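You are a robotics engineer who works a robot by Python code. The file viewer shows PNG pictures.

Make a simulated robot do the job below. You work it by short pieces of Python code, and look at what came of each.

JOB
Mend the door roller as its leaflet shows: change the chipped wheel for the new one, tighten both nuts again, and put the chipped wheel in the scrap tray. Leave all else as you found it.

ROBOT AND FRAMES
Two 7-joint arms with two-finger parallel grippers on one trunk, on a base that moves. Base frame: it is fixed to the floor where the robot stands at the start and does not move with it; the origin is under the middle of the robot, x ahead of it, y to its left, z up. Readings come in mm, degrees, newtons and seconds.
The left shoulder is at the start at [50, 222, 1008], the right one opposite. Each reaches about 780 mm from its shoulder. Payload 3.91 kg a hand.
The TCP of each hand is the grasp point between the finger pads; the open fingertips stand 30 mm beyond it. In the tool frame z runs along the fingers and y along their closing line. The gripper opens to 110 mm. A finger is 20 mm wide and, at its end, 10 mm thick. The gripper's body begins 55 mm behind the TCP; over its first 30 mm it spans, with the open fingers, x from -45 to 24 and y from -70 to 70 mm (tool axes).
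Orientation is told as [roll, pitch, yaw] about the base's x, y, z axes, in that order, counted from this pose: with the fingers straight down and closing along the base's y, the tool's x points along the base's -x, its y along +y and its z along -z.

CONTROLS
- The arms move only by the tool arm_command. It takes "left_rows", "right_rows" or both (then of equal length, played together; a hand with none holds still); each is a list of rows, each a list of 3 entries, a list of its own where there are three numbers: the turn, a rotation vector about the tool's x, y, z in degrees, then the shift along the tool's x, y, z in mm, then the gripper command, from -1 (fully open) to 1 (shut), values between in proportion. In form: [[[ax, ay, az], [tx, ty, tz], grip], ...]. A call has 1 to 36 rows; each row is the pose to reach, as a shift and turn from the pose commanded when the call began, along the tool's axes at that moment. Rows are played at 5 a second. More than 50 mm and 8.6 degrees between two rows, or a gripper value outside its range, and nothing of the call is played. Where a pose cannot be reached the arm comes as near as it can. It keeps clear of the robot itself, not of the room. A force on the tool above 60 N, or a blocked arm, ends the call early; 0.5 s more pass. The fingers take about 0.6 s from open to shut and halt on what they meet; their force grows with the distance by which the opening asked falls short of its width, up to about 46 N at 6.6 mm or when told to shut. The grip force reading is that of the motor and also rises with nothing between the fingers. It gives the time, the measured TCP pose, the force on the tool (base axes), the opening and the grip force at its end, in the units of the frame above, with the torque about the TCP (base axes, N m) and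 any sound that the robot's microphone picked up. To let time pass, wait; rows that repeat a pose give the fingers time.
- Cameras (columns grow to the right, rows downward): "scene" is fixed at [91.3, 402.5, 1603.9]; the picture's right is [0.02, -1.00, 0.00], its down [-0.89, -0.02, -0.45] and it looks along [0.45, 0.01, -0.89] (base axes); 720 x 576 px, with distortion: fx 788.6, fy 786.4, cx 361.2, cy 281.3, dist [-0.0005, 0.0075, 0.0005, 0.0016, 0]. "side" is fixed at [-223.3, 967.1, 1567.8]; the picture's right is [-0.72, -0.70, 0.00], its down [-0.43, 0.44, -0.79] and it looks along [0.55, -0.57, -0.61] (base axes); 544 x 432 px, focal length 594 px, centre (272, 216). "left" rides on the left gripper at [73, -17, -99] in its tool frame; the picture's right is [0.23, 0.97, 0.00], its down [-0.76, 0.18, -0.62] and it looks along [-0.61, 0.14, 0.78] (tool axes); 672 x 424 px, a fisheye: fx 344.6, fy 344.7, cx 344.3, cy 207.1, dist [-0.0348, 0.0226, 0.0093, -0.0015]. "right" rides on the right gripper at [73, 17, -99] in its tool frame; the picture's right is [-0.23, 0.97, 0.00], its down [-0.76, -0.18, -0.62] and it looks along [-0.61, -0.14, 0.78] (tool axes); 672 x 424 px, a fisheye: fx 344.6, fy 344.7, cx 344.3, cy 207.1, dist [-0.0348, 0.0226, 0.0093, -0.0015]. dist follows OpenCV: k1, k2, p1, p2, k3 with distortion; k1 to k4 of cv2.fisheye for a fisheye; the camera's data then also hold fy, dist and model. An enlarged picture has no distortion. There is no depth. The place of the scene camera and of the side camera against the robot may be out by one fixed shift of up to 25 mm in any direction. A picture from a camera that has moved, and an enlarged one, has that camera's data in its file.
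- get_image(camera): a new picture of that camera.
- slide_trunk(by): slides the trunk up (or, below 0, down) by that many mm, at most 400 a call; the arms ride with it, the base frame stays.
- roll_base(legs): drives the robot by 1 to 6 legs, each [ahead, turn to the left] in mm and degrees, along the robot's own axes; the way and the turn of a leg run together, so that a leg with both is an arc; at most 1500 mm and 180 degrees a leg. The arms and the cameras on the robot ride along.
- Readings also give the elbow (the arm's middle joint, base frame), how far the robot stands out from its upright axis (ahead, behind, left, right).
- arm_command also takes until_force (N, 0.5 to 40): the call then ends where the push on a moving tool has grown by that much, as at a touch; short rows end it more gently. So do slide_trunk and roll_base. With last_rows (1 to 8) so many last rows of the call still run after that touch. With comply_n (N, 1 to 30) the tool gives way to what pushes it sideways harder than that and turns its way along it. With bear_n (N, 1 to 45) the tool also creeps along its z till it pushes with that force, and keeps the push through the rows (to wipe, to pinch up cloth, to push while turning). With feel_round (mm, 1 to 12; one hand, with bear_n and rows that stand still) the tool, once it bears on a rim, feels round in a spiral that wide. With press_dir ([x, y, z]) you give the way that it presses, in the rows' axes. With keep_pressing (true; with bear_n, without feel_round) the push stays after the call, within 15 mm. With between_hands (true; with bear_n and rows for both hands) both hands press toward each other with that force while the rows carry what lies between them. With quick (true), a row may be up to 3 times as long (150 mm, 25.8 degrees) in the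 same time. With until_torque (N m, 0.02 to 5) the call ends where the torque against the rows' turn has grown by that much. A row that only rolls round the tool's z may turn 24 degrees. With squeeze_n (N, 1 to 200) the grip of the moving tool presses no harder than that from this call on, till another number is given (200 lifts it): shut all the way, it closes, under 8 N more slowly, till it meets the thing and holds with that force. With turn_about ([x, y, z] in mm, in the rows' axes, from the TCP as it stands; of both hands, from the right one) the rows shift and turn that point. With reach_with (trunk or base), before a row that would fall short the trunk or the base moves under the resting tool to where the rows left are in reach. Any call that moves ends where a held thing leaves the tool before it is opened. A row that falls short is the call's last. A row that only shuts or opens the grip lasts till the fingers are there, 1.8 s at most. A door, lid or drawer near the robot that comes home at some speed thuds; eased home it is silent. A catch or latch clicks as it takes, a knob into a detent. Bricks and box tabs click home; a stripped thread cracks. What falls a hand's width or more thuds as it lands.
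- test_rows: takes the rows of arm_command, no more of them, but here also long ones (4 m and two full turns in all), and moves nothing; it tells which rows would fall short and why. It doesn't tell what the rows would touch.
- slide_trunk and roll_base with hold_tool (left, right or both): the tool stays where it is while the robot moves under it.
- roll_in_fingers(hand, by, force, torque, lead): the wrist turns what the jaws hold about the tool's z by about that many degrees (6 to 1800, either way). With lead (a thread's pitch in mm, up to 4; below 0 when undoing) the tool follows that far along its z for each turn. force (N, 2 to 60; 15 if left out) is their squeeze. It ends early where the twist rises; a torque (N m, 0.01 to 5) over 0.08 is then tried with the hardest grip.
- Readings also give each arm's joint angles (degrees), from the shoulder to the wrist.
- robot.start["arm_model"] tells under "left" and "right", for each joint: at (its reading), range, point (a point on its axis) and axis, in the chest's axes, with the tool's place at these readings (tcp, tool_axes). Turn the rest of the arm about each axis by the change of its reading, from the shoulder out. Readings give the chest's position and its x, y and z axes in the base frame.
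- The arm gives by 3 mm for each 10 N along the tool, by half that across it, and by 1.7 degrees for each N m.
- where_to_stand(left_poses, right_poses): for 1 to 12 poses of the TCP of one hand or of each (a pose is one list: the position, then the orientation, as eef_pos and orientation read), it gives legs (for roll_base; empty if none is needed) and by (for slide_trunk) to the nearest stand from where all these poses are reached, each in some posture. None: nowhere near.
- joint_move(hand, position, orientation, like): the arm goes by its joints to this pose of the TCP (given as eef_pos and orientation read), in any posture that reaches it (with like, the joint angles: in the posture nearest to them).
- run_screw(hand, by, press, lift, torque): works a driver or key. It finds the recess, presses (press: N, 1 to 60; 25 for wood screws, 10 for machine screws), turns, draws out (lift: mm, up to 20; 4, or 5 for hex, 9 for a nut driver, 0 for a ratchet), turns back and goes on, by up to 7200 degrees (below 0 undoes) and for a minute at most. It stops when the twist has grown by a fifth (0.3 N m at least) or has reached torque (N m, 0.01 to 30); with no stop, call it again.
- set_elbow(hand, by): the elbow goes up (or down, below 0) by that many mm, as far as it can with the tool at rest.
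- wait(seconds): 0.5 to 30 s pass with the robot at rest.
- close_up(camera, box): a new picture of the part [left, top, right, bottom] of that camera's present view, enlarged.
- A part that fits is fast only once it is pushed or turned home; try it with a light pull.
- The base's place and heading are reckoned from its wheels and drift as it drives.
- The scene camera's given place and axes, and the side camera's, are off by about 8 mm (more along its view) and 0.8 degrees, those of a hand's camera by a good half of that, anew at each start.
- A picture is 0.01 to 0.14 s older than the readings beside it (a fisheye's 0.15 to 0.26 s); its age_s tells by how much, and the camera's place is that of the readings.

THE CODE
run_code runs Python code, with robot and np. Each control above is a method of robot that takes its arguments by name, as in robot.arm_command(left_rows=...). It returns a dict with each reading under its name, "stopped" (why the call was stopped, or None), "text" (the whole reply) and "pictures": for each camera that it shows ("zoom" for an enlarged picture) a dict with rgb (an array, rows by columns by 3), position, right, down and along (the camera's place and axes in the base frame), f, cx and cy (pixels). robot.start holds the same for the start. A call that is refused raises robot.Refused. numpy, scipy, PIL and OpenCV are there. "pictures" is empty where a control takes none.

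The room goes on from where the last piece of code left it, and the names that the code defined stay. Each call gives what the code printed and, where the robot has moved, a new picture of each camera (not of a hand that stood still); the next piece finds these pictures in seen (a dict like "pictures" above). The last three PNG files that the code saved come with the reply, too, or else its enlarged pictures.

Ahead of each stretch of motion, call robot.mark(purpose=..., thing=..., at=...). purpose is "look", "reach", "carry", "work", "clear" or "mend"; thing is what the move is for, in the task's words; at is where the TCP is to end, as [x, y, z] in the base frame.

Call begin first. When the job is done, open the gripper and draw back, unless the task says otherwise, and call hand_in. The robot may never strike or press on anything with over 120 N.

Request:
begin()

```text
The code runs in /workdir/runs/start0.
time_s: 0.0
left_eef_pos: [296.2, 338.2, 1024.5]
left_orientation: [-0.1, -0.1, 0.0]
left_contact_force: [-0.7, 0.3, 0.6]
left_moment: [0.03, -0.03, 0.01]
left_gripper_width: 110.0
left_grasp_force: 0.0
left_joint angles: [7.9, 119.8, 18.3, 116.7, 128.7, -97.7, 32.3]
left_elbow: [46.8, 475.4, 1165.3]
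right_eef_pos: [277.2, 28.0, 986.5]
right_orientation: [0.0, 0.0, 0.0]
right_contact_force: [0.0, -0.4, 0.3]
right_moment: [0.03, 0.03, 0.01]
right_gripper_width: 110.1
right_grasp_force: 0.1
right_joint angles: [100.6, 5.7, -65.9, 107.8, -71.3, 110.0, -72.3]
right_elbow: [340.0, -237.0, 1070.7]
trunk travel left (down, up): [-250.0, 232.0]
robot x, y, heading: [-0.4, -1.3, -0.0]
stands out: [404.0, 293.0, 551.0, 298.0]
chest position: [0.2, -0.5, 1007.9]
chest axes: [[1.0, 0.0, 0.0], [0.0, 1.0, 0.0], [0.0, 0.0, 1.0]]
at 0 s; pictures: scene, right, left, side
```

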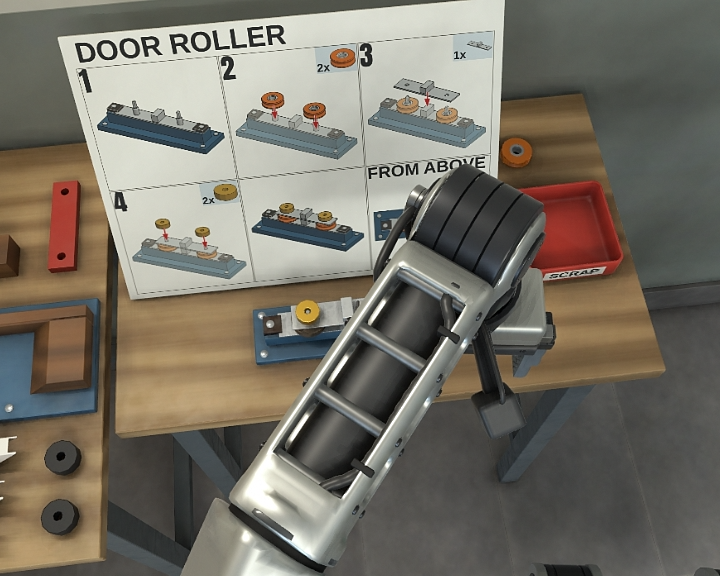

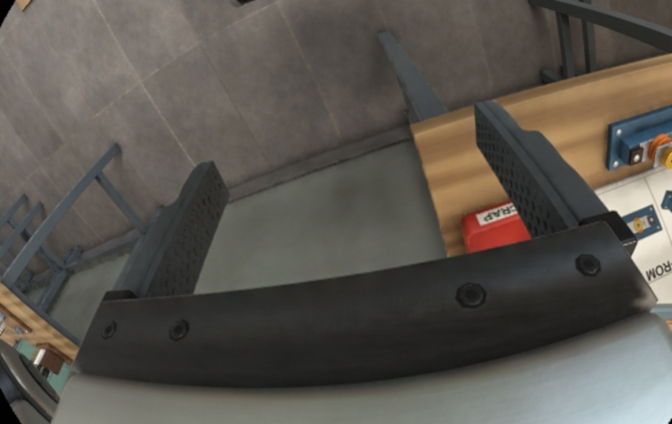

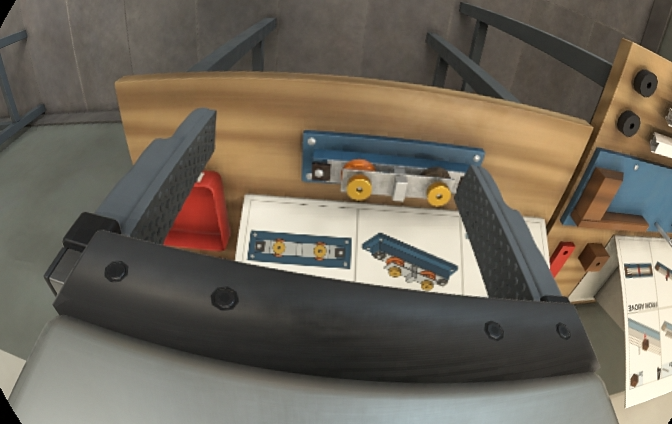

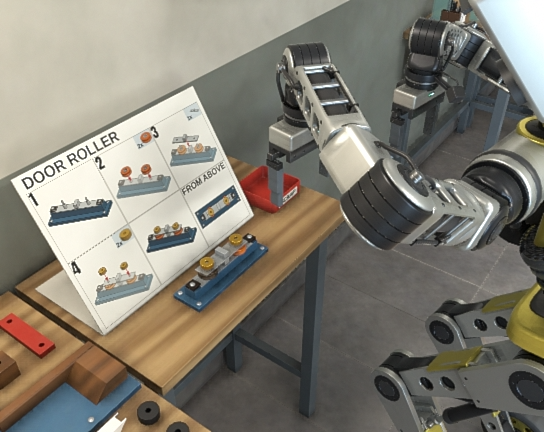

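```python
from PIL import Image
import cv2
print(robot.start.keys())
def save(p,name):
    Image.fromarray(p['rgb']).save(name)
for k,p in robot.start['pictures'].items():
    print(k,{kk:(vv if kk!='rgb' else vv.shape) for kk,vv in p.items()})
r=robot.close_up(camera='scene',box=[60,20,300,212]); save(r['pictures']['zoom'],'a.png')
print(r['text'])
r=robot.close_up(camera='scene',box=[270,0,510,192]); save(r['pictures']['zoom'],'b.png')
r=robot.close_up(camera='scene',box=[100,150,400,390]); save(r['pictures']['zoom'],'c.png')
```

```text
dict_keys(['stopped', 'text', 'time_s', 'left_eef_pos', 'left_orientation', 'left_contact_force', 'left_moment', 'left_gripper_width', 'left_grasp_force', 'left_joint angles', 'left_elbow', 'right_eef_pos', 'right_orientation', 'right_contact_force', 'right_moment', 'right_gripper_width', 'right_grasp_force', 'right_joint angles', 'right_elbow', 'trunk travel left (down, up)', 'robot x, y, heading', 'stands out', 'chest position', 'chest axes', 'pictures', 'arm_model'])
scene {'position': array([  91.3,  402.5, 1603.9]), 'right': array([ 0.0189, -0.9998,  0.    ]), 'down': array([-0.8941, -0.0169, -0.4475]), 'along': array([ 0.4474,  0.0084, -0.8943]), 'f': 788.6, 'cx': 361.2, 'cy': 281.3, 'fy': 786.4, 'dist': array([-0.0005,  0.0075,  0.0005,  0.0016,  0.    ]), 'model': 'radial', 'age_s': 0.072, 'rgb': (576, 720, 3)}
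right {'position': array([ 205.1,   45.2, 1085.7]), 'right': array([ 2.283e-01,  9.736e-01, -4.000e-04]), 'down': array([ 0.7618, -0.1784,  0.6228]), 'along': array([ 0.6063, -0.1424, -0.7824]), 'f': 344.6, 'cx': 344.3, 'cy': 207.1, 'fy': 344.7, 'dist': array([-0.0348,  0.0226,  0.0093, -0.0015]), 'model': 'fisheye', 'age_s': 0.162, 'rgb': (424, 672, 3)}
left {'position': array([ 222.7,  322.3, 1122.1]), 'right': array([-2.270e-01,  9.739e-01, -5.000e-04]), 'down': array([0.7616, 0.1779, 0.6232]), 'along': array([ 0.607 ,  0.1411, -0.782 ]), 'f': 344.6, 'cx': 344.3, 'cy': 207.1, 'fy': 344.7, 'dist': array([-0.0348,  0.0226,  0.0093, -0.0015]), 'model': 'fisheye', 'age_s': 0.208, 'rgb': (424, 672, 3)}
side {'position': array([-223.3,  967.1, 1567.8]), 'right': array([-0.7181, -0.696 ,  0.    ]), 'down': array([-0.4269,  0.4404, -0.7898]), 'along': array([ 0.5497, -0.5671, -0.6134]), 'f': 593.5, 'cx': 272.0, 'cy': 216.0, 'age_s': 0.087, 'rgb': (432, 544, 3)}
2.99 times; it has an f, cx and cy of its own
at 0 s; pictures: a.png, b.png, c.png
```

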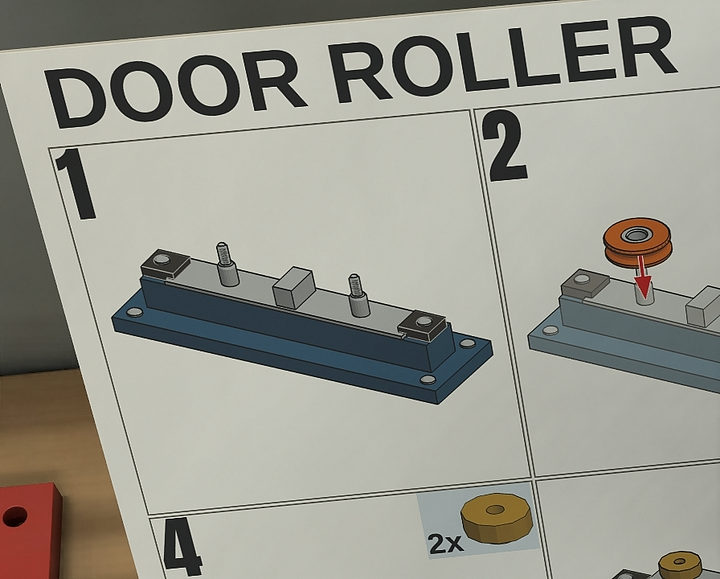

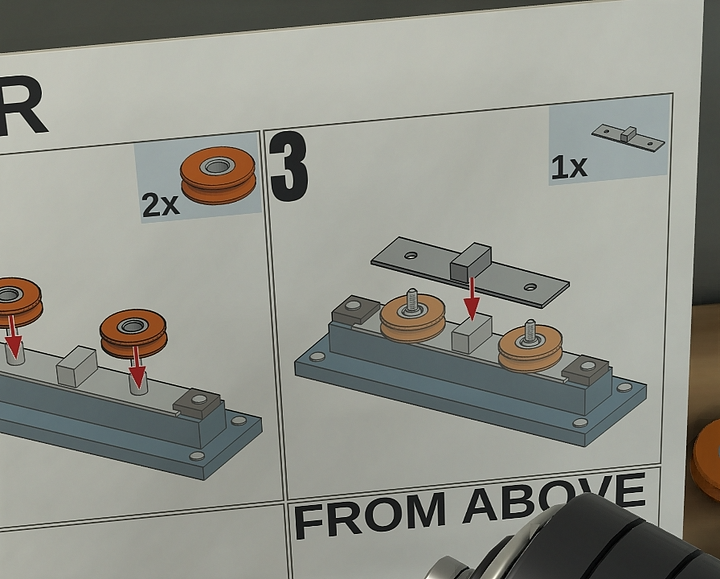

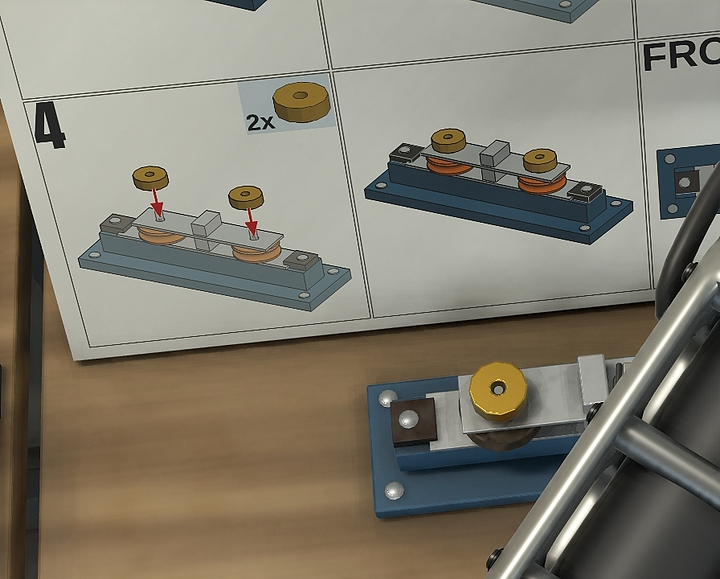

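```python
Z={}
def zoom(cam,box,name):
    r=robot.close_up(camera=cam,box=box); p=r['pictures']['zoom']; save(p,name); Z[name]=p; print(name,r['text'], p['rgb'].shape); return p
zoom('left',[295,110,495,236],'a.png')
zoom('side',[160,215,280,315],'b.png')
zoom('scene',[245,270,365,366],'c.png')
```

```text
a.png 3.07 times; it has an f, cx and cy of its own (672, 672, 3)
b.png 4.32 times; it has an f, cx and cy of its own (432, 544, 3)
c.png 6.00 times; it has an f, cx and cy of its own (579, 720, 3)
at 0 s; pictures: a.png, b.png, c.png
```

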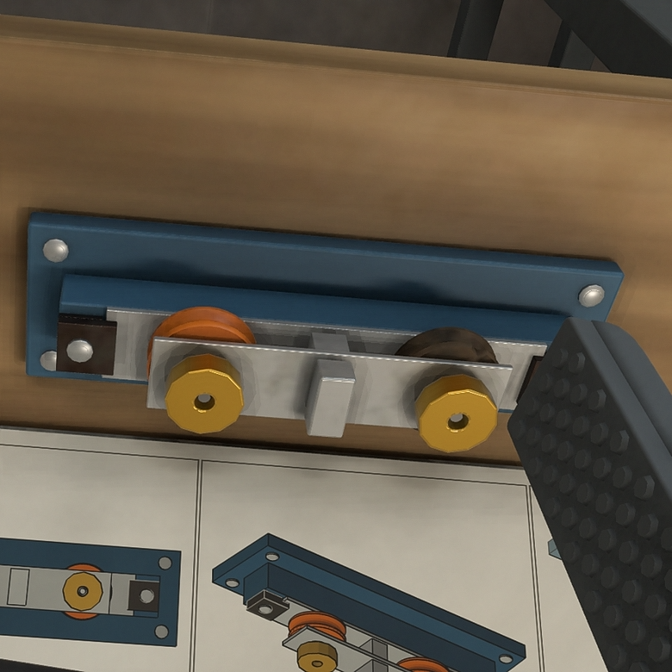

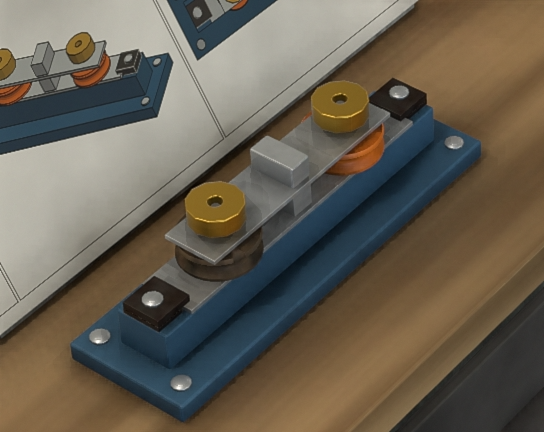

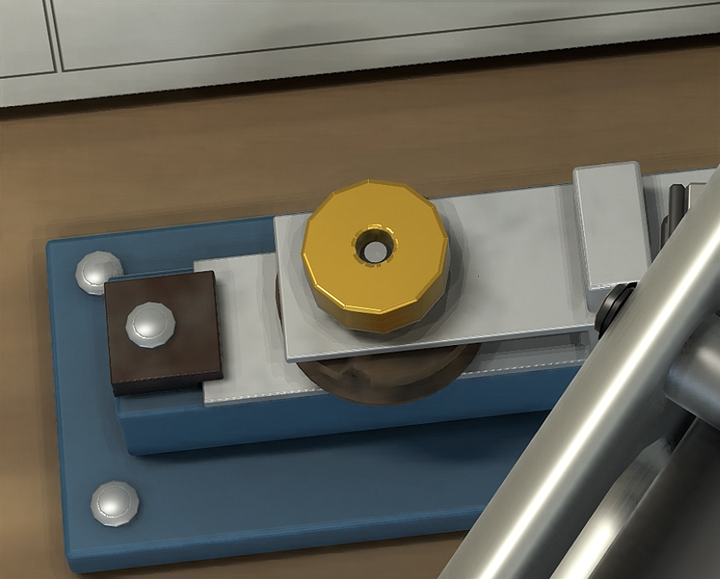

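```python
zoom('scene',[470,100,650,290],'d.png')
zoom('left',[230,190,480,310],'e.png')
zoom('right',[560,80,672,240],'f.png')
```

```text
d.png 3.04 times; it has an f, cx and cy of its own (579, 720, 3)
e.png 2.47 times; it has an f, cx and cy of its own (672, 672, 3)
f.png 2.46 times; it has an f, cx and cy of its own (672, 672, 3)
at 0 s; pictures: d.png, e.png, f.png
```

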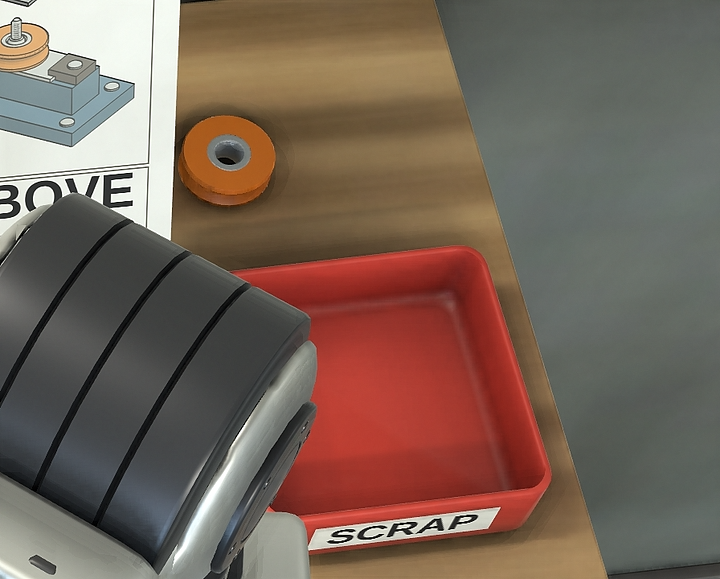

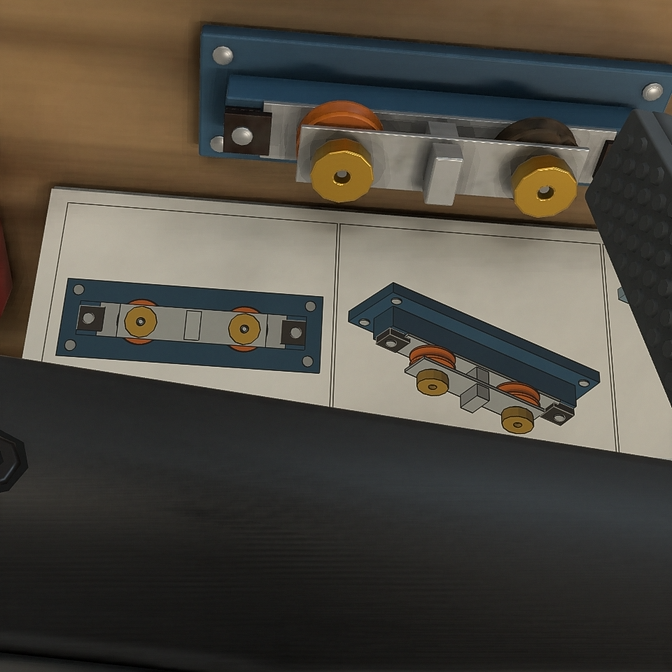

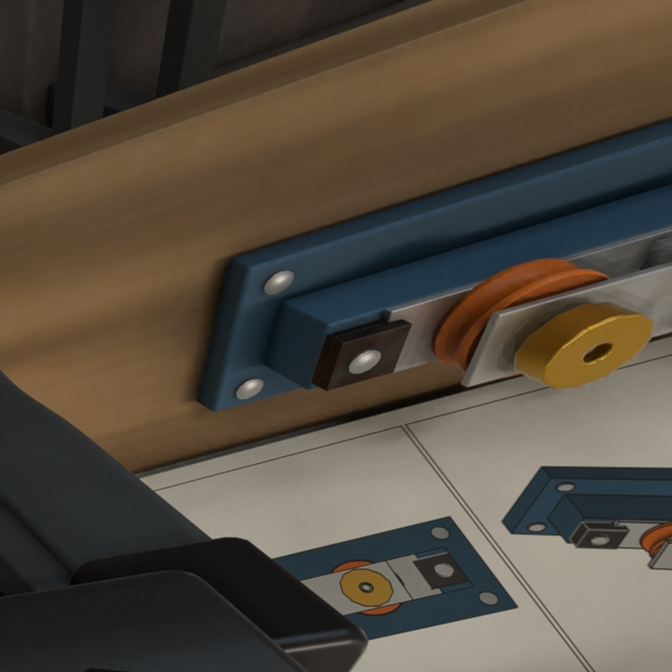

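```python
from scipy.spatial.transform import Rotation as Rot
from scipy.optimize import least_squares
np.set_printoptions(precision=2,suppress=True,linewidth=160)
def ray(p,u,v):
    f=p['f']; fy=p.get('fy',f)
    m=p.get('model',None)
    if m=='fisheye':
        K=np.array([[f,0,p['cx']],[0,fy,p['cy']],[0,0,1]])
        xy=cv2.fisheye.undistortPoints(np.array([[[u,v]]],float),K,np.array(p['dist'],float))[0,0]
    elif m=='radial':
        K=np.array([[f,0,p['cx']],[0,fy,p['cy']],[0,0,1]])
        xy=cv2.undistortPoints(np.array([[[u,v]]],float),K,np.array(p['dist'],float))[0,0]
    else:
        xy=[(u-p['cx'])/f,(v-p['cy'])/fy]
    d=xy[0]*np.array(p['right'])+xy[1]*np.array(p['down'])+np.array(p['along'])
    return np.array(p['position'],float), d/np.linalg.norm(d)
def proj(p,X):
    X=np.array(X,float)-p['position']
    c=np.array([X@p['right'],X@p['down'],X@p['along']])
    f=p['f']; fy=p.get('fy',f); m=p.get('model',None)
    K=np.array([[f,0,p['cx']],[0,fy,p['cy']],[0,0,1]])
    if m=='fisheye':
        return cv2.fisheye.projectPoints(c.reshape(1,1,3),np.zeros(3),np.zeros(3),K,np.array(p['dist'],float))[0][0,0]
    if m=='radial':
        return cv2.projectPoints(c.reshape(1,1,3),np.zeros(3),np.zeros(3),K,np.array(p['dist'],float))[0][0,0]
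    return np.array([f*c[0]/c[2]+p['cx'],fy*c[1]/c[2]+p['cy']])
def tri(obs):
    A=np.zeros((3,3));b=np.zeros(3);rs=[]
    for p,u,v in obs:
        o,d=ray(p,u,v); M=np.eye(3)-np.outer(d,d); A+=M;b+=M@o; rs.append((o,M))
    X=np.linalg.solve(A,b)
    return X,[round(float(np.linalg.norm(M@(X-o))),1) for o,M in rs]
def onz(p,u,v,z):
    o,d=ray(p,u,v); return o+d*(z-o[2])/d[2]
Z0=dict(Z)
L,S,C,Rr=Z['a.png'],Z['b.png'],Z['c.png'],Z['f.png']
print({k:v for k,v in L.items() if k!='rgb'})
obs={'nutL':[(L,458,420),(S,215,201),(C,376,246)],
'nutR':[(L,204,402),(S,339,99),(Rr,598,352)],
'rivNR':[(L,56,250),(S,454,143),(Rr,279,282)],
'rivNL':[(L,591,295),(S,181,382),(C,114,503)],
'rivFL':[(S,99,336),(C,98,272)],
'rivFR':[(L,51,360),(Rr,249,388)],
'clL':[(S,152,299),(C,150,324)],
'clR':[(L,79,350),(S,399,92),(Rr,365,361)]}
for k,o in obs.items(): print(k,*tri(o))
print(robot.start['arm_model'])
```

```text
{'position': array([ 222.7,  322.3, 1122.1]), 'right': array([-0.23,  0.97, -0.  ]), 'down': array([0.76, 0.18, 0.62]), 'along': array([ 0.61,  0.14, -0.78]), 'f': 1059.2, 'cx': 157.0, 'cy': 453.9, 'age_s': 0.208}
nutL [425.92 469.77 832.6 ] [14.4, 0.9, 13.8]
nutR [420.04 390.92 841.15] [8.1, 9.2, 6.3]
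rivNR [404.38 334.46 790.05] [7.9, 10.0, 5.6]
rivNL [393.08 519.57 785.24] [15.5, 1.0, 15.3]
rivFL [455.49 521.81 773.43] [5.5, 5.5]
rivFR [438.29 333.13 799.48] [0.9, 0.9]
clL [433.22 507.5  800.71] [5.3, 5.3]
clR [425.86 348.68 816.8 ] [8.3, 9.5, 5.7]
{'left': {'at': [7.88, 119.82, 18.26, 116.72, 128.74, -97.69, 32.29], 'range': [[-66.0, 170.0], [-23.0, 147.0], [-147.0, 147.0], [2.0, 144.0], [-164.0, 164.0], [-115.0, 115.0], [-172.0, 172.0]], 'point': [[50.0, 157.8, 0.0], [50.0, 222.2, 0.0], [43.9, 299.7, 44.0], [47.8, 477.3, 154.6], [131.9, 442.7, 179.4], [295.9, 339.0, 205.9], [296.0, 338.9, 150.9]], 'axis': [[0.0, -1.0, 0.0], [0.9906, 0.0, 0.1371], [0.0682, -0.8676, -0.4925], [0.4233, 0.4722, -0.7732], [-0.8376, 0.5293, -0.1354], [-0.5343, -0.8453, 0.0006], [-0.001, 0.0014, 1.0]], 'slides': [False, False, False, False, False, False, False], 'tcp': [296.1, 338.7, 15.9], 'tool_axes': [[-1.0, 0.0001, -0.001], [0.0001, 1.0, -0.0014], [0.001, -0.0014, -1.0]]}, 'right': {'at': [100.59, 5.71, -65.88, 107.77, -71.26, 110.04, -72.33], 'range': [[-66.0, 170.0], [-23.0, 147.0], [-147.0, 147.0], [2.0, 144.0], [-164.0, 164.0], [-115.0, 115.0], [-172.0, 172.0]], 'point': [[50.0, -157.8, 0.0], [50.0, -222.2, 0.0], [137.3, -231.1, 16.3], [341.4, -233.7, 62.8], [333.8, -147.5, 100.4], [278.0, 27.8, 167.5], [278.0, 27.8, 112.5]], 'axis': [[0.0, -1.0, 0.0], [0.1838, 0.0, -0.983], [0.9781, -0.0995, 0.1828], [-0.2077, -0.4067, 0.8897], [-0.2851, 0.8952, 0.3427], [-0.9528, -0.3035, 0.0001], [-0.0001, 0.0, -1.0]], 'slides': [False, False, False, False, False, False, False], 'tcp': [278.0, 27.8, -22.5], 'tool_axes': [[-1.0, 0.0, 0.0001], [0.0, 1.0, 0.0], [-0.0001, 0.0, -1.0]]}}
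at 0 s; pictures: none, as the robot has not moved
```

```python
zoom('left',[150,90,260,200],'a.png')
zoom('left',[440,150,550,260],'b.png')
zoom('side',[240,110,340,220],'c.png')
def Rtool(ori):
    return Rot.from_euler('xyz',ori,degrees=True).as_matrix()@np.diag([-1,1,-1.])
st=robot.start
Rt=Rtool(st['left_orientation']); Pt=np.array(st['left_eef_pos'])
for nm in ['a.png','b.png','c.png']:
    for sy in (-1,1):
        for sx in (-1,1):
            print(nm,sx,sy,proj(Z[nm],Pt+Rt@np.array([10*sx,55*sy,30])))
p=st['pictures']['left']
print(Rt.T@(p['position']-Pt),Rt.T@p['right'],Rt.T@p['down'],Rt.T@p['along'])
```

```text
a.png 4.63 times; it has an f, cx and cy of its own (672, 672, 3)
b.png 4.75 times; it has an f, cx and cy of its own (672, 672, 3)
c.png 3.93 times; it has an f, cx and cy of its own (432, 544, 3)
a.png -1 -1 [443.04 424.61]
a.png 1 -1 [440.3  218.49]
a.png -1 1 [1568.56  642.3 ]
a.png 1 1 [1657.95  475.7 ]
b.png -1 -1 [-1113.68    89.87]
b.png 1 -1 [-1116.49  -121.88]
b.png -1 1 [ 42.53 313.5 ]
b.png 1 1 [134.36 142.36]
c.png -1 -1 [417.87 247.64]
c.png 1 -1 [453.03 265.41]
c.png -1 1 [247.51 353.76]
c.png 1 1 [283.01 373.9 ]
[ 73.33 -16.07 -97.7 ] [ 0.23  0.97 -0.  ] [-0.76  0.18 -0.62] [-0.61  0.14  0.78]
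at 0 s; pictures: a.png, b.png, c.png
```

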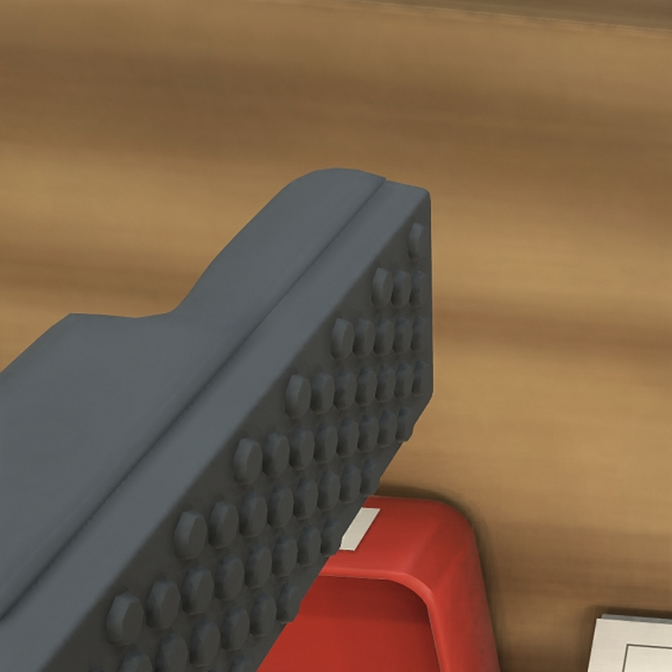

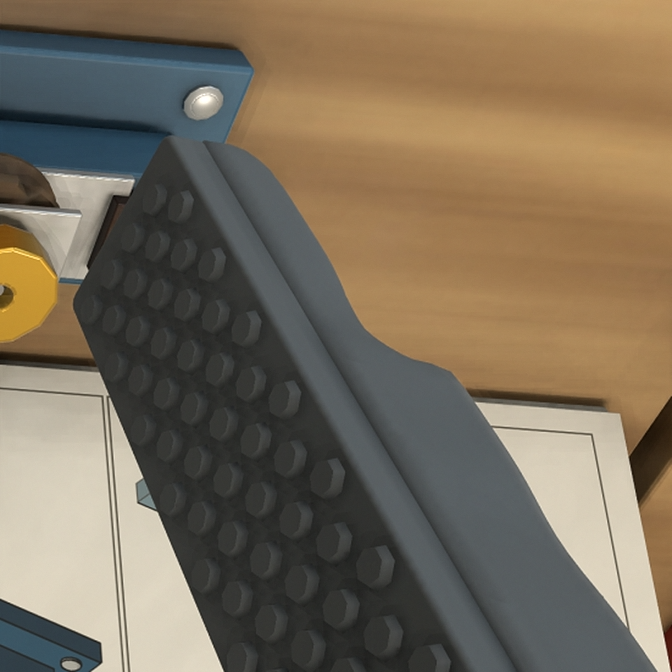

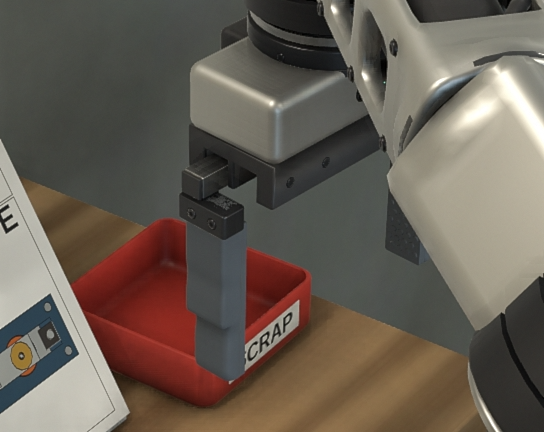

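```python
OBS=[]  # (cam,pic,u,v,point id or fixed xyz, sigma in deg-ish px)
def camR(p): return np.array([p['right'],p['down'],p['along']]).T
def add(cam,p,u,v,pt,sig=0.06):
    q={k:v_ for k,v_ in p.items() if k!='rgb'}
    o,d=ray(q,u,v); OBS.append((cam,q,camR(q).T@d,pt,sig))
names={id(L):'left',id(S):'side',id(C):'scene',id(Rr):'right'}
for k,o in obs.items():
    for p,u,v in o: add(names[id(p)],p,u,v,k,0.08)
pl=st['pictures']['left']
MOUNT=np.array([72.8,-16.8,-98.7])
def toolpt(p,x):  # tool-fixed point in base frame, by the picture's own pose
    Rm=np.array([[0.2272,0.9738,0],[-0.7618,0.1777,-0.6229],[-0.6066,0.1415,0.7823]]).T
    Rt=camR(p)@Rm.T
    return p['position']+Rt@(np.array(x,float)-MOUNT)
for nm,u,v,x in [('a.png',431,190,[10,-55.3,30]),('a.png',433,398,[-10,-55.3,30]),('b.png',167,134,[10,55.3,30]),('b.png',73,305,[-10,55.3,30])]:
    add('left',Z[nm],u,v,toolpt(Z[nm],x),0.2)
for u,v,x in [(229,381,[10,65,30])]:
    pass
CAMS=['left','right','scene','side']
CAL={c:np.zeros(6) for c in CAMS}; PTS={}
def corr(cam,p,cal=None):
    c=(cal or CAL)[cam]; R=camR(p)
    if cam in('left','right'): pos=p['position']+R@c[:3]
    else: pos=p['position']+c[:3]
    return pos,R@Rot.from_rotvec(np.radians(c[3:])).as_matrix()
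def fix(cam,p):
    q=dict(p); pos,R=corr(cam,p); q['position']=pos; q['right'],q['down'],q['along']=R.T; return q
EXTRA=[]
def ba(verbose=True):
    ids=sorted({o[3] for o in OBS if isinstance(o[3],str)})
    for k in ids:
        if k not in PTS:
            A=np.zeros((3,3));b=np.zeros(3)
            for cam,p,d,pt,s in OBS:
                if isinstance(pt,str) and pt==k:
                    o,R=corr(cam,p); dd=R@d; M=np.eye(3)-np.outer(dd,dd);A+=M;b+=M@o
            PTS[k]=np.linalg.solve(A+1e-6*np.eye(3),b+1e-6*np.array([420,400,800]))
    def un(x):
        return {c:x[6*i:6*i+6] for i,c in enumerate(CAMS)},x[24:27],{k:x[27+3*i:30+3*i] for i,k in enumerate(ids)}
    def f(x,det=False):
        cal,sh,P=un(x); r=[]
        for cam,p,d,pt,s in OBS:
            o,R=corr(cam,p,cal); X=P[pt] if isinstance(pt,str) else pt
            c=R.T@(X-o); dist=np.linalg.norm(c); c/=dist
            e=np.degrees(np.cross(c,d))/s; r+=list(e)
            if det: print(cam,pt,round(float(np.linalg.norm(np.cross(c,d))*dist),2))
        for c in('left','right'): r+=list(cal[c][:3]/3)+list(cal[c][3:]/0.4)
        for c in('scene','side'): r+=list((cal[c][:3]-sh)/6)+list(cal[c][3:]/0.6)
        r+=list(sh/12)
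        for g in EXTRA: r+=list(g(P))
        return np.array(r)
    x0=np.concatenate([CAL[c] for c in CAMS]+[np.zeros(3)]+[PTS[k] for k in ids])
    s=least_squares(f,x0); cal,sh,P=un(s.x); CAL.update(cal); PTS.update(P)
    cov=np.linalg.pinv(s.jac.T@s.jac); sd=np.sqrt(np.diag(cov))
    if verbose:
        print('cost',s.cost,'shift',sh)
        for c in CAMS: print(c,CAL[c])
        for i,k in enumerate(ids): print(k,PTS[k],sd[27+3*i:30+3*i])
    return f,s
EXTRA.append(lambda P:[(P['nutL'][2]-P['nutR'][2])/0.3,(P['clL'][2]-P['clR'][2])/0.3]+[(P[k][2]-P['rivNL'][2])/0.3 for k in('rivNR','rivFL','rivFR')])
f,s=ba(); f(s.x,True)
```

```text
cost 6.1550716193375665 shift [-15.75  -4.72  -4.01]
left [-0.06 -0.23  4.46 -0.06  0.02 -0.25]
right [-0.71  1.17  2.64 -0.06 -0.37  0.17]
scene [-19.92  -3.43  -5.66  -0.63  -0.21  -0.01]
side [-15.52  -7.2   -3.36   0.28   0.09   0.03]
clL [397.61 506.05 819.63] [2.88 2.87 4.02]
clR [420.48 341.29 819.64] [2.94 1.31 4.02]
nutL [402.76 464.16 843.76] [2.74 2.39 3.88]
nutR [414.59 382.44 843.79] [2.94 1.48 3.89]
rivFL [419.28 519.99 792.56] [3.05 2.97 4.14]
rivFR [445.   333.71 792.55] [3.18 1.45 4.14]
rivNL [373.77 513.61 792.56] [2.4  2.91 4.13]
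rivNR [399.94 327.68 792.55] [2.67 1.33 4.14]
left nutL 0.15
side nutL 0.78
scene nutL 0.23
left nutR 0.21
side nutR 0.38
right nutR 0.35
left rivNR 0.18
side rivNR 0.92
right rivNR 0.18
left rivNL 0.04
side rivNL 0.32
scene rivNL 0.06
side rivFL 0.09
scene rivFL 0.04
left rivFR 0.16
right rivFR 0.22
side clL 0.33
scene clL 0.16
left clR 0.04
side clR 0.22
right clR 0.11
left [285.55 283.74 993.45] 0.15
left [305.55 283.73 993.46] 0.44
left [285.57 394.33 993.41] 0.37
left [305.57 394.33 993.42] 0.35
at 0 s; pictures: none, as the robot has not moved
```

```python
P0=st['pictures']
sc=fix('scene',P0['scene']); sd_=fix('side',P0['side']); lf=fix('left',P0['left']); rt=fix('right',P0['right'])
print('table near-right corner',tri([(sc,664,371),(lf,116,80),(rt,411,124)]))
print('table near-left corner',tri([(sc,117,433),(lf,592,122),(sd_,162,391)]))
print('leaflet bottom left',tri([(sc,131,298),(sd_,104,334)]))
print('leaflet top left',tri([(sc,58,37),(sd_,12,179)]))
print('leaflet bottom right',tri([(lf,245,194),(sd_,253,214)]))
print('leaflet top right',tri([(sc,505,-1),(sd_,193,86)]))
zoom('side',[190,120,330,230],'a.png')
zoom('scene',[480,115,560,179],'b.png')
zoom('side',[0,230,200,400],'c.png')
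```

```text
table near-right corner (array([368.65,  74.11, 767.99]), [2.5, 2.3, 4.8])
table near-left corner (array([284.5 , 666.46, 773.79]), [2.9, 3.5, 0.8])
leaflet bottom left (array([439.22, 670.01, 788.19]), [0.3, 0.3])
leaflet top left (array([ 583.44,  689.64, 1048.09]), [0.1, 0.1])
leaflet bottom right (array([491.58, 259.76, 790.42]), [2.3, 2.3])
leaflet top right (array([ 640.25,  277.16, 1045.66]), [0.3, 0.3])
a.png 3.89 times; it has an f, cx and cy of its own (432, 544, 3)
b.png 9.01 times; it has an f, cx and cy of its own (579, 720, 3)
c.png 2.54 times; it has an f, cx and cy of its own (432, 544, 3)
at 0 s; pictures: a.png, b.png, c.png
```

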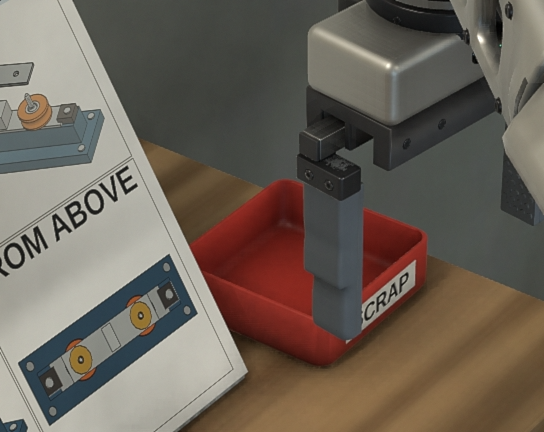

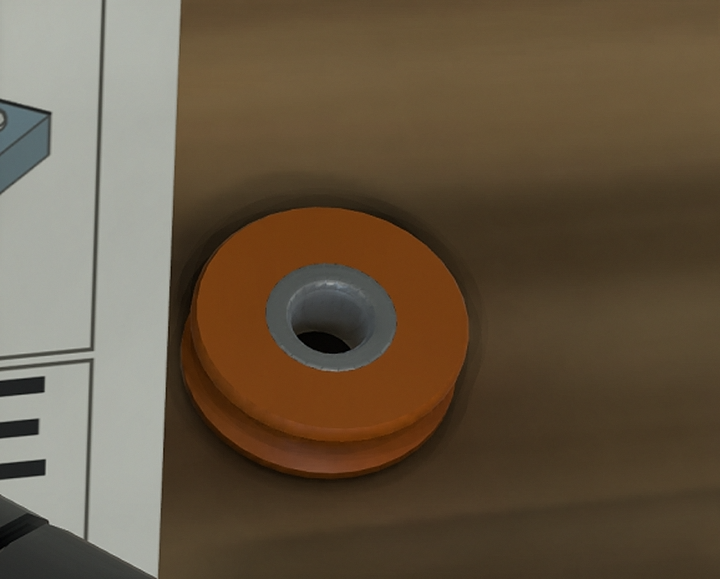

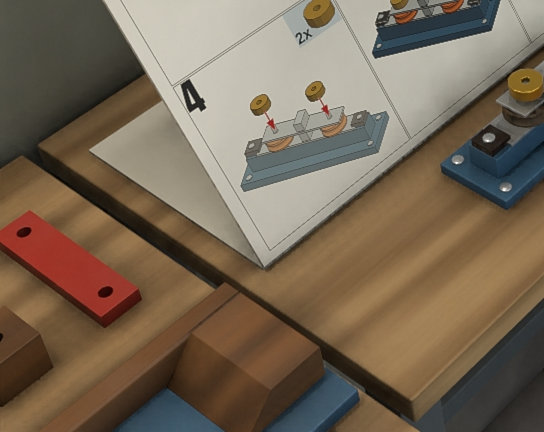

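```python
Wz=fix('scene',Z['b.png'])
for uv in [(331,316),(197,310),(469,325)]: print(onz(Wz,*uv,797))
print('tray', [onz(sc,u,v,820) for u,v in [(601,181),(622,258),(543,270)]])
az=fix('side',Z['a.png'])
print('tray side',[onz(az,u,v,820) for u,v in [(283,180),(427,233),(335,325),(190,245)]])
print('tray base',onz(az,322,366,782))
Cc=fix('scene',C)
print('nut dia',np.linalg.norm(onz(Cc,302,254,844)-onz(Cc,449,240,844)))
print('plate corners',onz(Cc,274,217,832),onz(Cc,287,360,832))
print('block',[onz(Cc,u,v,846) for u,v in [(573,167),(638,162),(647,281),(588,290)]])
print('table corners',[onz(sc,u,v,782) for u,v in [(117,433),(664,371),(582,93)]])
print(robot.where_to_stand(left_poses=[[403,464,862,0,0,8],[415,382,862,0,0,8],[665,210,815,0,0,8],[510,160,830,0,0,8]]))
```

```text
[644.87 222.37 797.  ]
[645.53 240.58 797.  ]
[643.73 203.67 797.  ]
tray [array([586.1 , 132.19, 820.  ]), array([484.54, 120.34, 820.  ]), array([467.84, 209.08, 820.  ])]
tray side [array([581.4 , 140.84, 820.  ]), array([482.22, 123.16, 820.  ]), array([458.49, 224.69, 820.  ]), array([571.4, 226.5, 820. ])]
tray base [472.55 220.23 782.  ]
nut dia 25.67240612080797
plate corners [413.45 483.64 832.  ] [386.1  479.72 832.  ]
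block [array([417.79, 430.29, 846.  ]), array([418.98, 418.93, 846.  ]), array([396.32, 416.78, 846.  ]), array([394.43, 426.94, 846.  ])]
table corners [array([285.37, 663.67, 782.  ]), array([366.15,  78.48, 782.  ]), array([747.21, 128.59, 782.  ])]
{'stopped': None, 'text': 'legs: [[0.0, -26.6], [167.7, 0.0], [0.0, 26.6]]\nby: 0.0', 'legs': [[0.0, -26.6], [167.7, 0.0], [0.0, 26.6]], 'by': 0.0, 'pictures': {}}
at 0 s; pictures: scene, side
```

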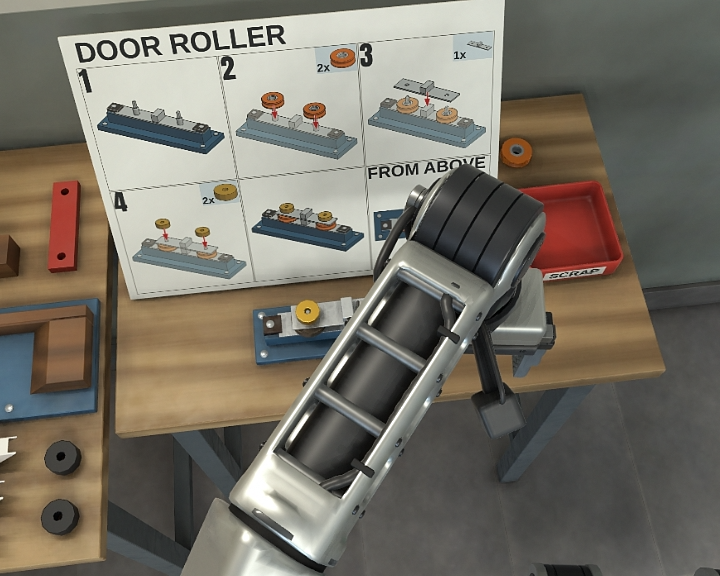

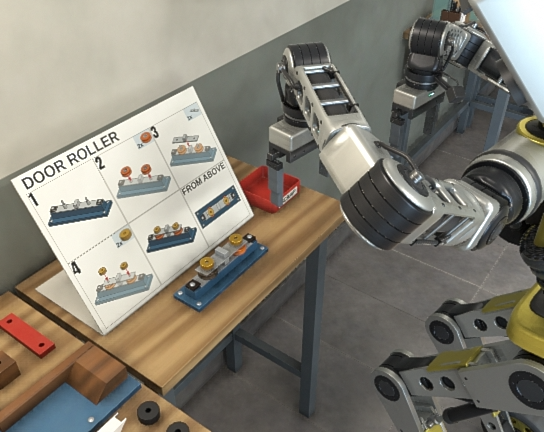

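```python
zoom('scene',[115,90,195,154],'a.png')
zoom('scene',[385,70,465,134],'b.png')
G=lambda w: 1-2*w/110.
CUR={'p':np.array(st['left_eef_pos'],float),'R':Rtool([0,0,0])}
def row(p,R,g,base=None):
    b=base or CUR
    rv=np.degrees(Rot.from_matrix(b['R'].T@R).as_rotvec()); t=b['R'].T@(np.array(p,float)-b['p'])
    return [[float(x) for x in rv],[float(x) for x in t],float(g)]
def RY(yaw,lean=0):
    # lean>0: fingertips point towards tool -x (away from the camera side)
    return Rot.from_euler('z',yaw,degrees=True).as_matrix()@Rot.from_euler('y',-lean,degrees=True).as_matrix()@np.diag([-1,1,-1.])
for yaw,lean in [(8,0),(45,0),(45,8),(45,12),(45,16),(60,15),(30,10)]:
    R=RY(yaw,lean); tip=np.array([645,222,785.]); p=tip-30*R[:,2]
    r=robot.test_rows(left_rows=[row([500,170,950],R,0),row(p,R,0)])
    print(yaw,lean,R[:,2],r['text'])
print(robot.test_rows(left_rows=[row([415,382,900],RY(8),0),row([415,382,862],RY(8),0),row([403,464,862],RY(8),0),row([403,464,845],RY(98),0)])['text'])
```

```text
a.png 8.97 times; it has an f, cx and cy of its own (579, 720, 3)
b.png 9.00 times; it has an f, cx and cy of its own (579, 720, 3)
8 0 [ 0.  0. -1.] left hand would fall short: row 2 (row 2: joint 1, 2 at its end (1 is at the shoulder); short by 205.0 mm and 0.0 degrees; no clear posture reaches the last pose from here; it does with the base 100.0 mm ahead and 0.0 to the left; it does with the tool turned by [24.0, -18.0, 0.0] degrees about the base axes; with reach_with the robot looks for a place from which the rows are in reach)
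45 0 [ 0.  0. -1.] left hand would fall short: row 2 (row 2: joint 1, 2 at its end (1 is at the shoulder); short by 205.0 mm and 0.0 degrees; no clear posture reaches the last pose from here; it does with the base 100.0 mm ahead and 0.0 to the left; it does with the tool turned by [0.0, -15.0, 0.0] degrees about the base axes; with reach_with the robot looks for a place from which the rows are in reach)
45 8 [ 0.1   0.1  -0.99] left hand would fall short: row 1, 2 (row 1: joint 1, 2 at its end (1 is at the shoulder); short by 3.0 mm and 0.0 degrees; another posture of the arm reaches the last pose; with reach_with the robot looks for a place from which the rows are in reach)
45 12 [ 0.15  0.15 -0.98] left hand would fall short: row 1, 2 (row 1: joint 1, 2 at its end (1 is at the shoulder); short by 4.0 mm and 1.0 degrees; another posture of the arm reaches the last pose; with reach_with the robot looks for a place from which the rows are in reach)
45 16 [ 0.19  0.19 -0.96] left hand would fall short: row 1, 2 (row 1: joint 1, 2 at its end (1 is at the shoulder); short by 5.0 mm and 1.0 degrees; another posture of the arm reaches the last pose; with reach_with the robot looks for a place from which the rows are in reach)
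60 15 [ 0.13  0.22 -0.97] left hand would fall short: row 1, 2 (row 1: joint 1, 2 at its end (1 is at the shoulder); short by 15.0 mm and 3.0 degrees; another posture of the arm reaches the last pose; with reach_with the robot looks for a place from which the rows are in reach)
30 10 [ 0.15  0.09 -0.98] left hand would fall short: row 2 (row 2: joint 1, 2 at its end (1 is at the shoulder); short by 172.0 mm and 0.0 degrees; another posture of the arm reaches the last pose; with reach_with the robot looks for a place from which the rows are in reach)
every row is in reach
at 0 s; pictures: scene, side, a.png, b.png
```

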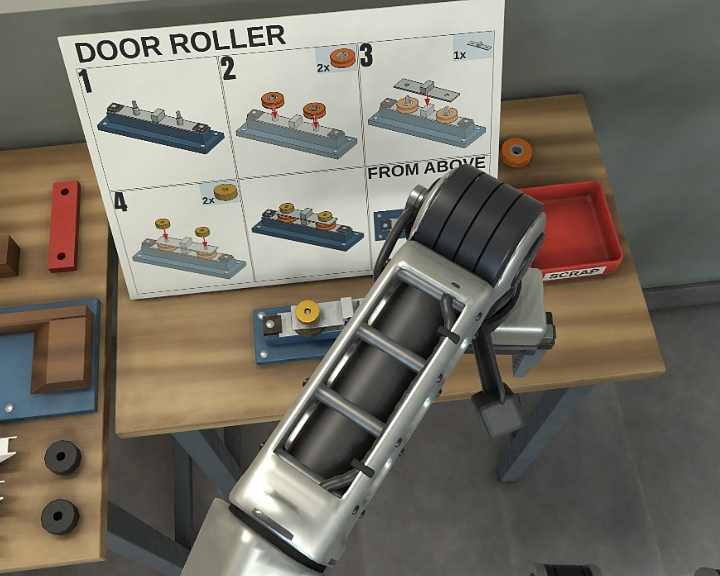

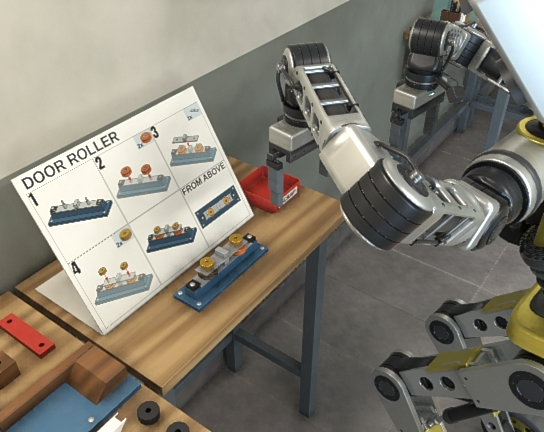

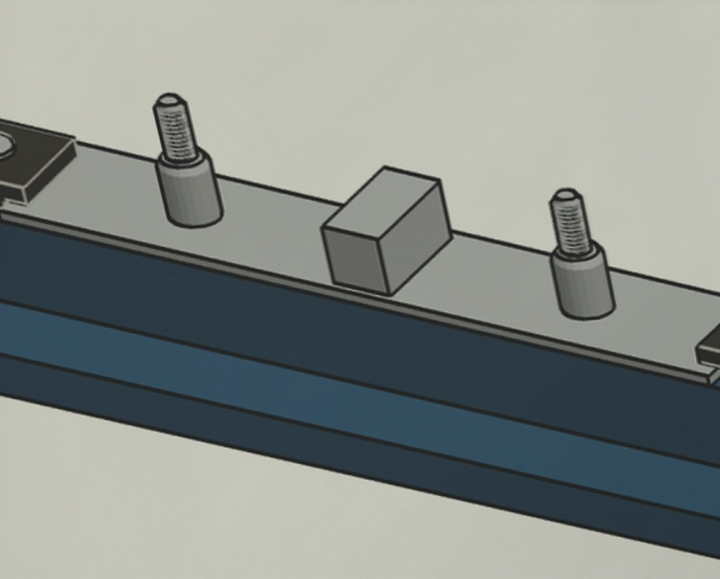

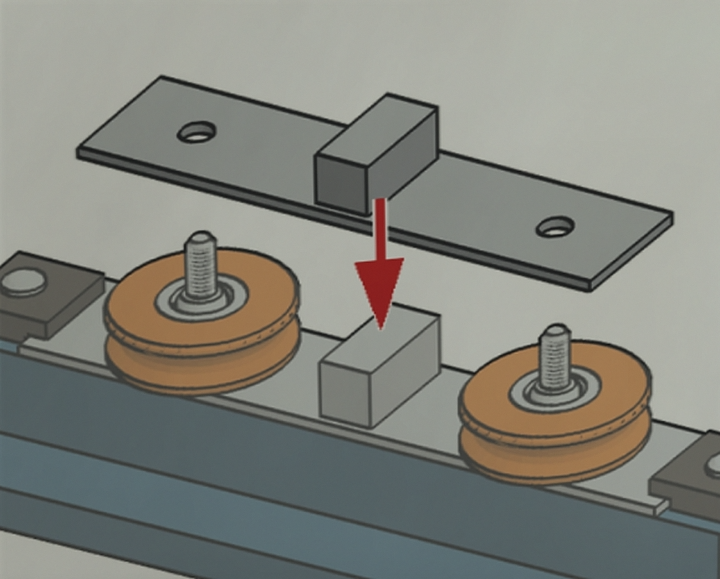

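```python
AM=st['arm_model']
def fk(q,side='left',chest=np.array([0.2,-0.5,1007.9])):
    m=AM[side]; R=np.eye(3); t=np.zeros(3); pts=[]; axs=[]
    for i in range(7):
        a=np.array(m['axis'][i]); a=a/np.linalg.norm(a); p=np.array(m['point'][i])
        pts.append(R@p+t+chest); axs.append(R@a)
        Ri=Rot.from_rotvec(a*np.radians(q[i]-m['at'][i])).as_matrix()
        t=R@(p-Ri@p)+t; R=R@Ri
    return R@np.array(m['tcp'])+t+chest, R@np.array(m['tool_axes']).T, np.array(pts), np.array(axs)
lim=np.array(AM['left']['range'])
def ik(p,R,q0,ez=None,side='left'):
    def f(q):
        P,RR,pts,_=fk(q,side)
        r=list(P-p)+list(200*Rot.from_matrix(RR.T@R).as_rotvec())+list(0.002*(q-q0))
        if ez is not None: r.append(0.3*(pts[3][2]-ez))
        return np.array(r)
    s=least_squares(f,np.clip(q0,lim[:,0]+1,lim[:,1]-1),bounds=(lim[:,0],lim[:,1]))
    return s.x,np.linalg.norm(s.fun[:6])
q0=np.array(st['left_joint angles'])
print(fk(q0)[0],fk(q0)[2])
for name,p,R in [('start',[296,338,1024],RY(0)),('hov',[400,380,930],RY(8)),('nutR',[415,382,862],RY(8)),('nutL',[403,464,862],RY(8)),('whL',[403,464,845],RY(98)),('whL',[403,464,845],RY(-82)),('new',[640,217,815],RY(45,12))]:
    for ez in (950,1000,1050,1100,1150):
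        q,e=ik(np.array(p,float),R,np.array([110,50,-90,90,70,-90,30.]),ez)
        print(name,ez,np.round(q),round(e,1),np.round(fk(q)[2][3]))
```

```text
[ 296.43  338.28 1024.06] [[  50.2   157.3  1007.9 ]
 [  50.2   221.7  1007.9 ]
 [  44.09  299.22 1051.87]
 [  47.95  476.85 1162.42]
 [ 132.02  442.25 1187.33]
 [ 295.98  338.54 1214.06]
 [ 296.15  338.45 1159.06]]
start 950 [ 137.   80.  -98.  119.  118. -115.   46.] 15.6 [ 101.  511. 1058.]
start 1000 [ 144.   79. -105.  118.  119. -115.   45.] 9.8 [ 101.  510. 1068.]
start 1050 [ 149.   77. -111.  117.  119. -115.   45.] 3.9 [ 101.  507. 1077.]
start 1100 [ 165.   74. -130.  117.  122. -111.   42.] 0.0 [  88.  503. 1100.]
start 1150 [ 170.   70. -137.  116.  123. -109.   41.] 5.3 [  85.  497. 1118.]
hov 950 [  74.   70.  -49.  103.   90. -115.   39.] 5.6 [164. 497. 989.]
hov 1000 [  81.   71.  -57.  102.   92. -115.   39.] 0.0 [ 165.  497. 1000.]
hov 1050 [ 115.   73.  -99.  102.  100. -103.   38.] 0.0 [ 147.  501. 1050.]
hov 1100 [ 144.   68. -135.  102.  109.  -93.   35.] 0.0 [ 135.  492. 1100.]
hov 1150 [ 152.   63. -147.  101.  113.  -88.   33.] 2.4 [ 133.  482. 1127.]
nutR 950 [  57.   67.  -40.  102.   81. -111.   36.] 0.0 [167. 490. 950.]
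nutR 1000 [  83.   73.  -73.  102.   90. -100.   37.] 0.0 [ 157.  500. 1000.]
nutR 1050 [ 117.   72. -114.  102.   98.  -90.   36.] 0.0 [ 151.  499. 1050.]
nutR 1100 [ 139.   65. -144.  102.  107.  -79.   34.] 0.0 [ 150.  487. 1100.]
nutR 1150 [ 141.   63. -147.  101.  109.  -78.   33.] 3.6 [ 155.  482. 1110.]
nutL 950 [  46.   72.  -26.   94.   78. -112.   20.] 0.0 [136. 502. 950.]
nutL 1000 [  78.   79.  -68.   94.   88. -101.   22.] 0.0 [ 123.  511. 1000.]
nutL 1050 [ 131.   78. -130.   94.   98.  -90.   21.] 0.0 [ 118.  509. 1050.]
nutL 1100 [ 143.   73. -147.   93.  103.  -85.   20.] 2.6 [ 121.  503. 1075.]
nutL 1150 [ 142.   72. -147.   92.  104.  -85.   20.] 7.0 [ 127.  501. 1080.]
whL 950 [  44.   73.  -27.   94.   78. -108.  110.] 0.0 [130. 503. 950.]
whL 1000 [ 78.  80. -72.  94.  88. -97. 112.] 0.0 [ 120.  512. 1000.]
whL 1050 [ 132.   77. -134.   94.   98.  -86.  111.] 0.0 [ 118.  509. 1050.]
whL 1100 [ 141.   73. -147.   93.  102.  -83.  110.] 3.0 [ 123.  504. 1071.]
whL 1150 [ 140.   72. -147.   92.  103.  -83.  110.] 7.2 [ 129.  501. 1076.]
whL 950 [  44.   73.  -27.   94.   78. -108.  -70.] 0.0 [130. 503. 950.]
whL 1000 [ 78.  80. -72.  94.  88. -97. -68.] 0.0 [ 120.  512. 1000.]
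whL 1050 [ 132.   77. -134.   94.   98.  -86.  -69.] 0.0 [ 118.  509. 1050.]
whL 1100 [ 141.   73. -147.   93.  102.  -83.  -70.] 3.0 [ 123.  504. 1071.]
whL 1150 [ 140.   72. -147.   92.  103.  -83.  -70.] 7.2 [ 129.  501. 1076.]
new 950 [ 76.  12. -48.  41.  40. -97.  62.] 0.0 [339. 268. 950.]
new 1000 [ 88.  17. -87.  41.  76. -86.  69.] 0.0 [ 341.  288. 1000.]
new 1050 [ 100.   13. -124.   41.  110.  -73.   69.] 0.0 [ 341.  275. 1050.]
new 1100 [ 107.    9. -147.   44.  132.  -65.   65.] 3.2 [ 338.  255. 1079.]
new 1150 [ 109.   10. -147.   48.  131.  -63.   67.] 8.6 [ 335.  262. 1088.]
at 0 s; pictures: none, as the robot has not moved
```

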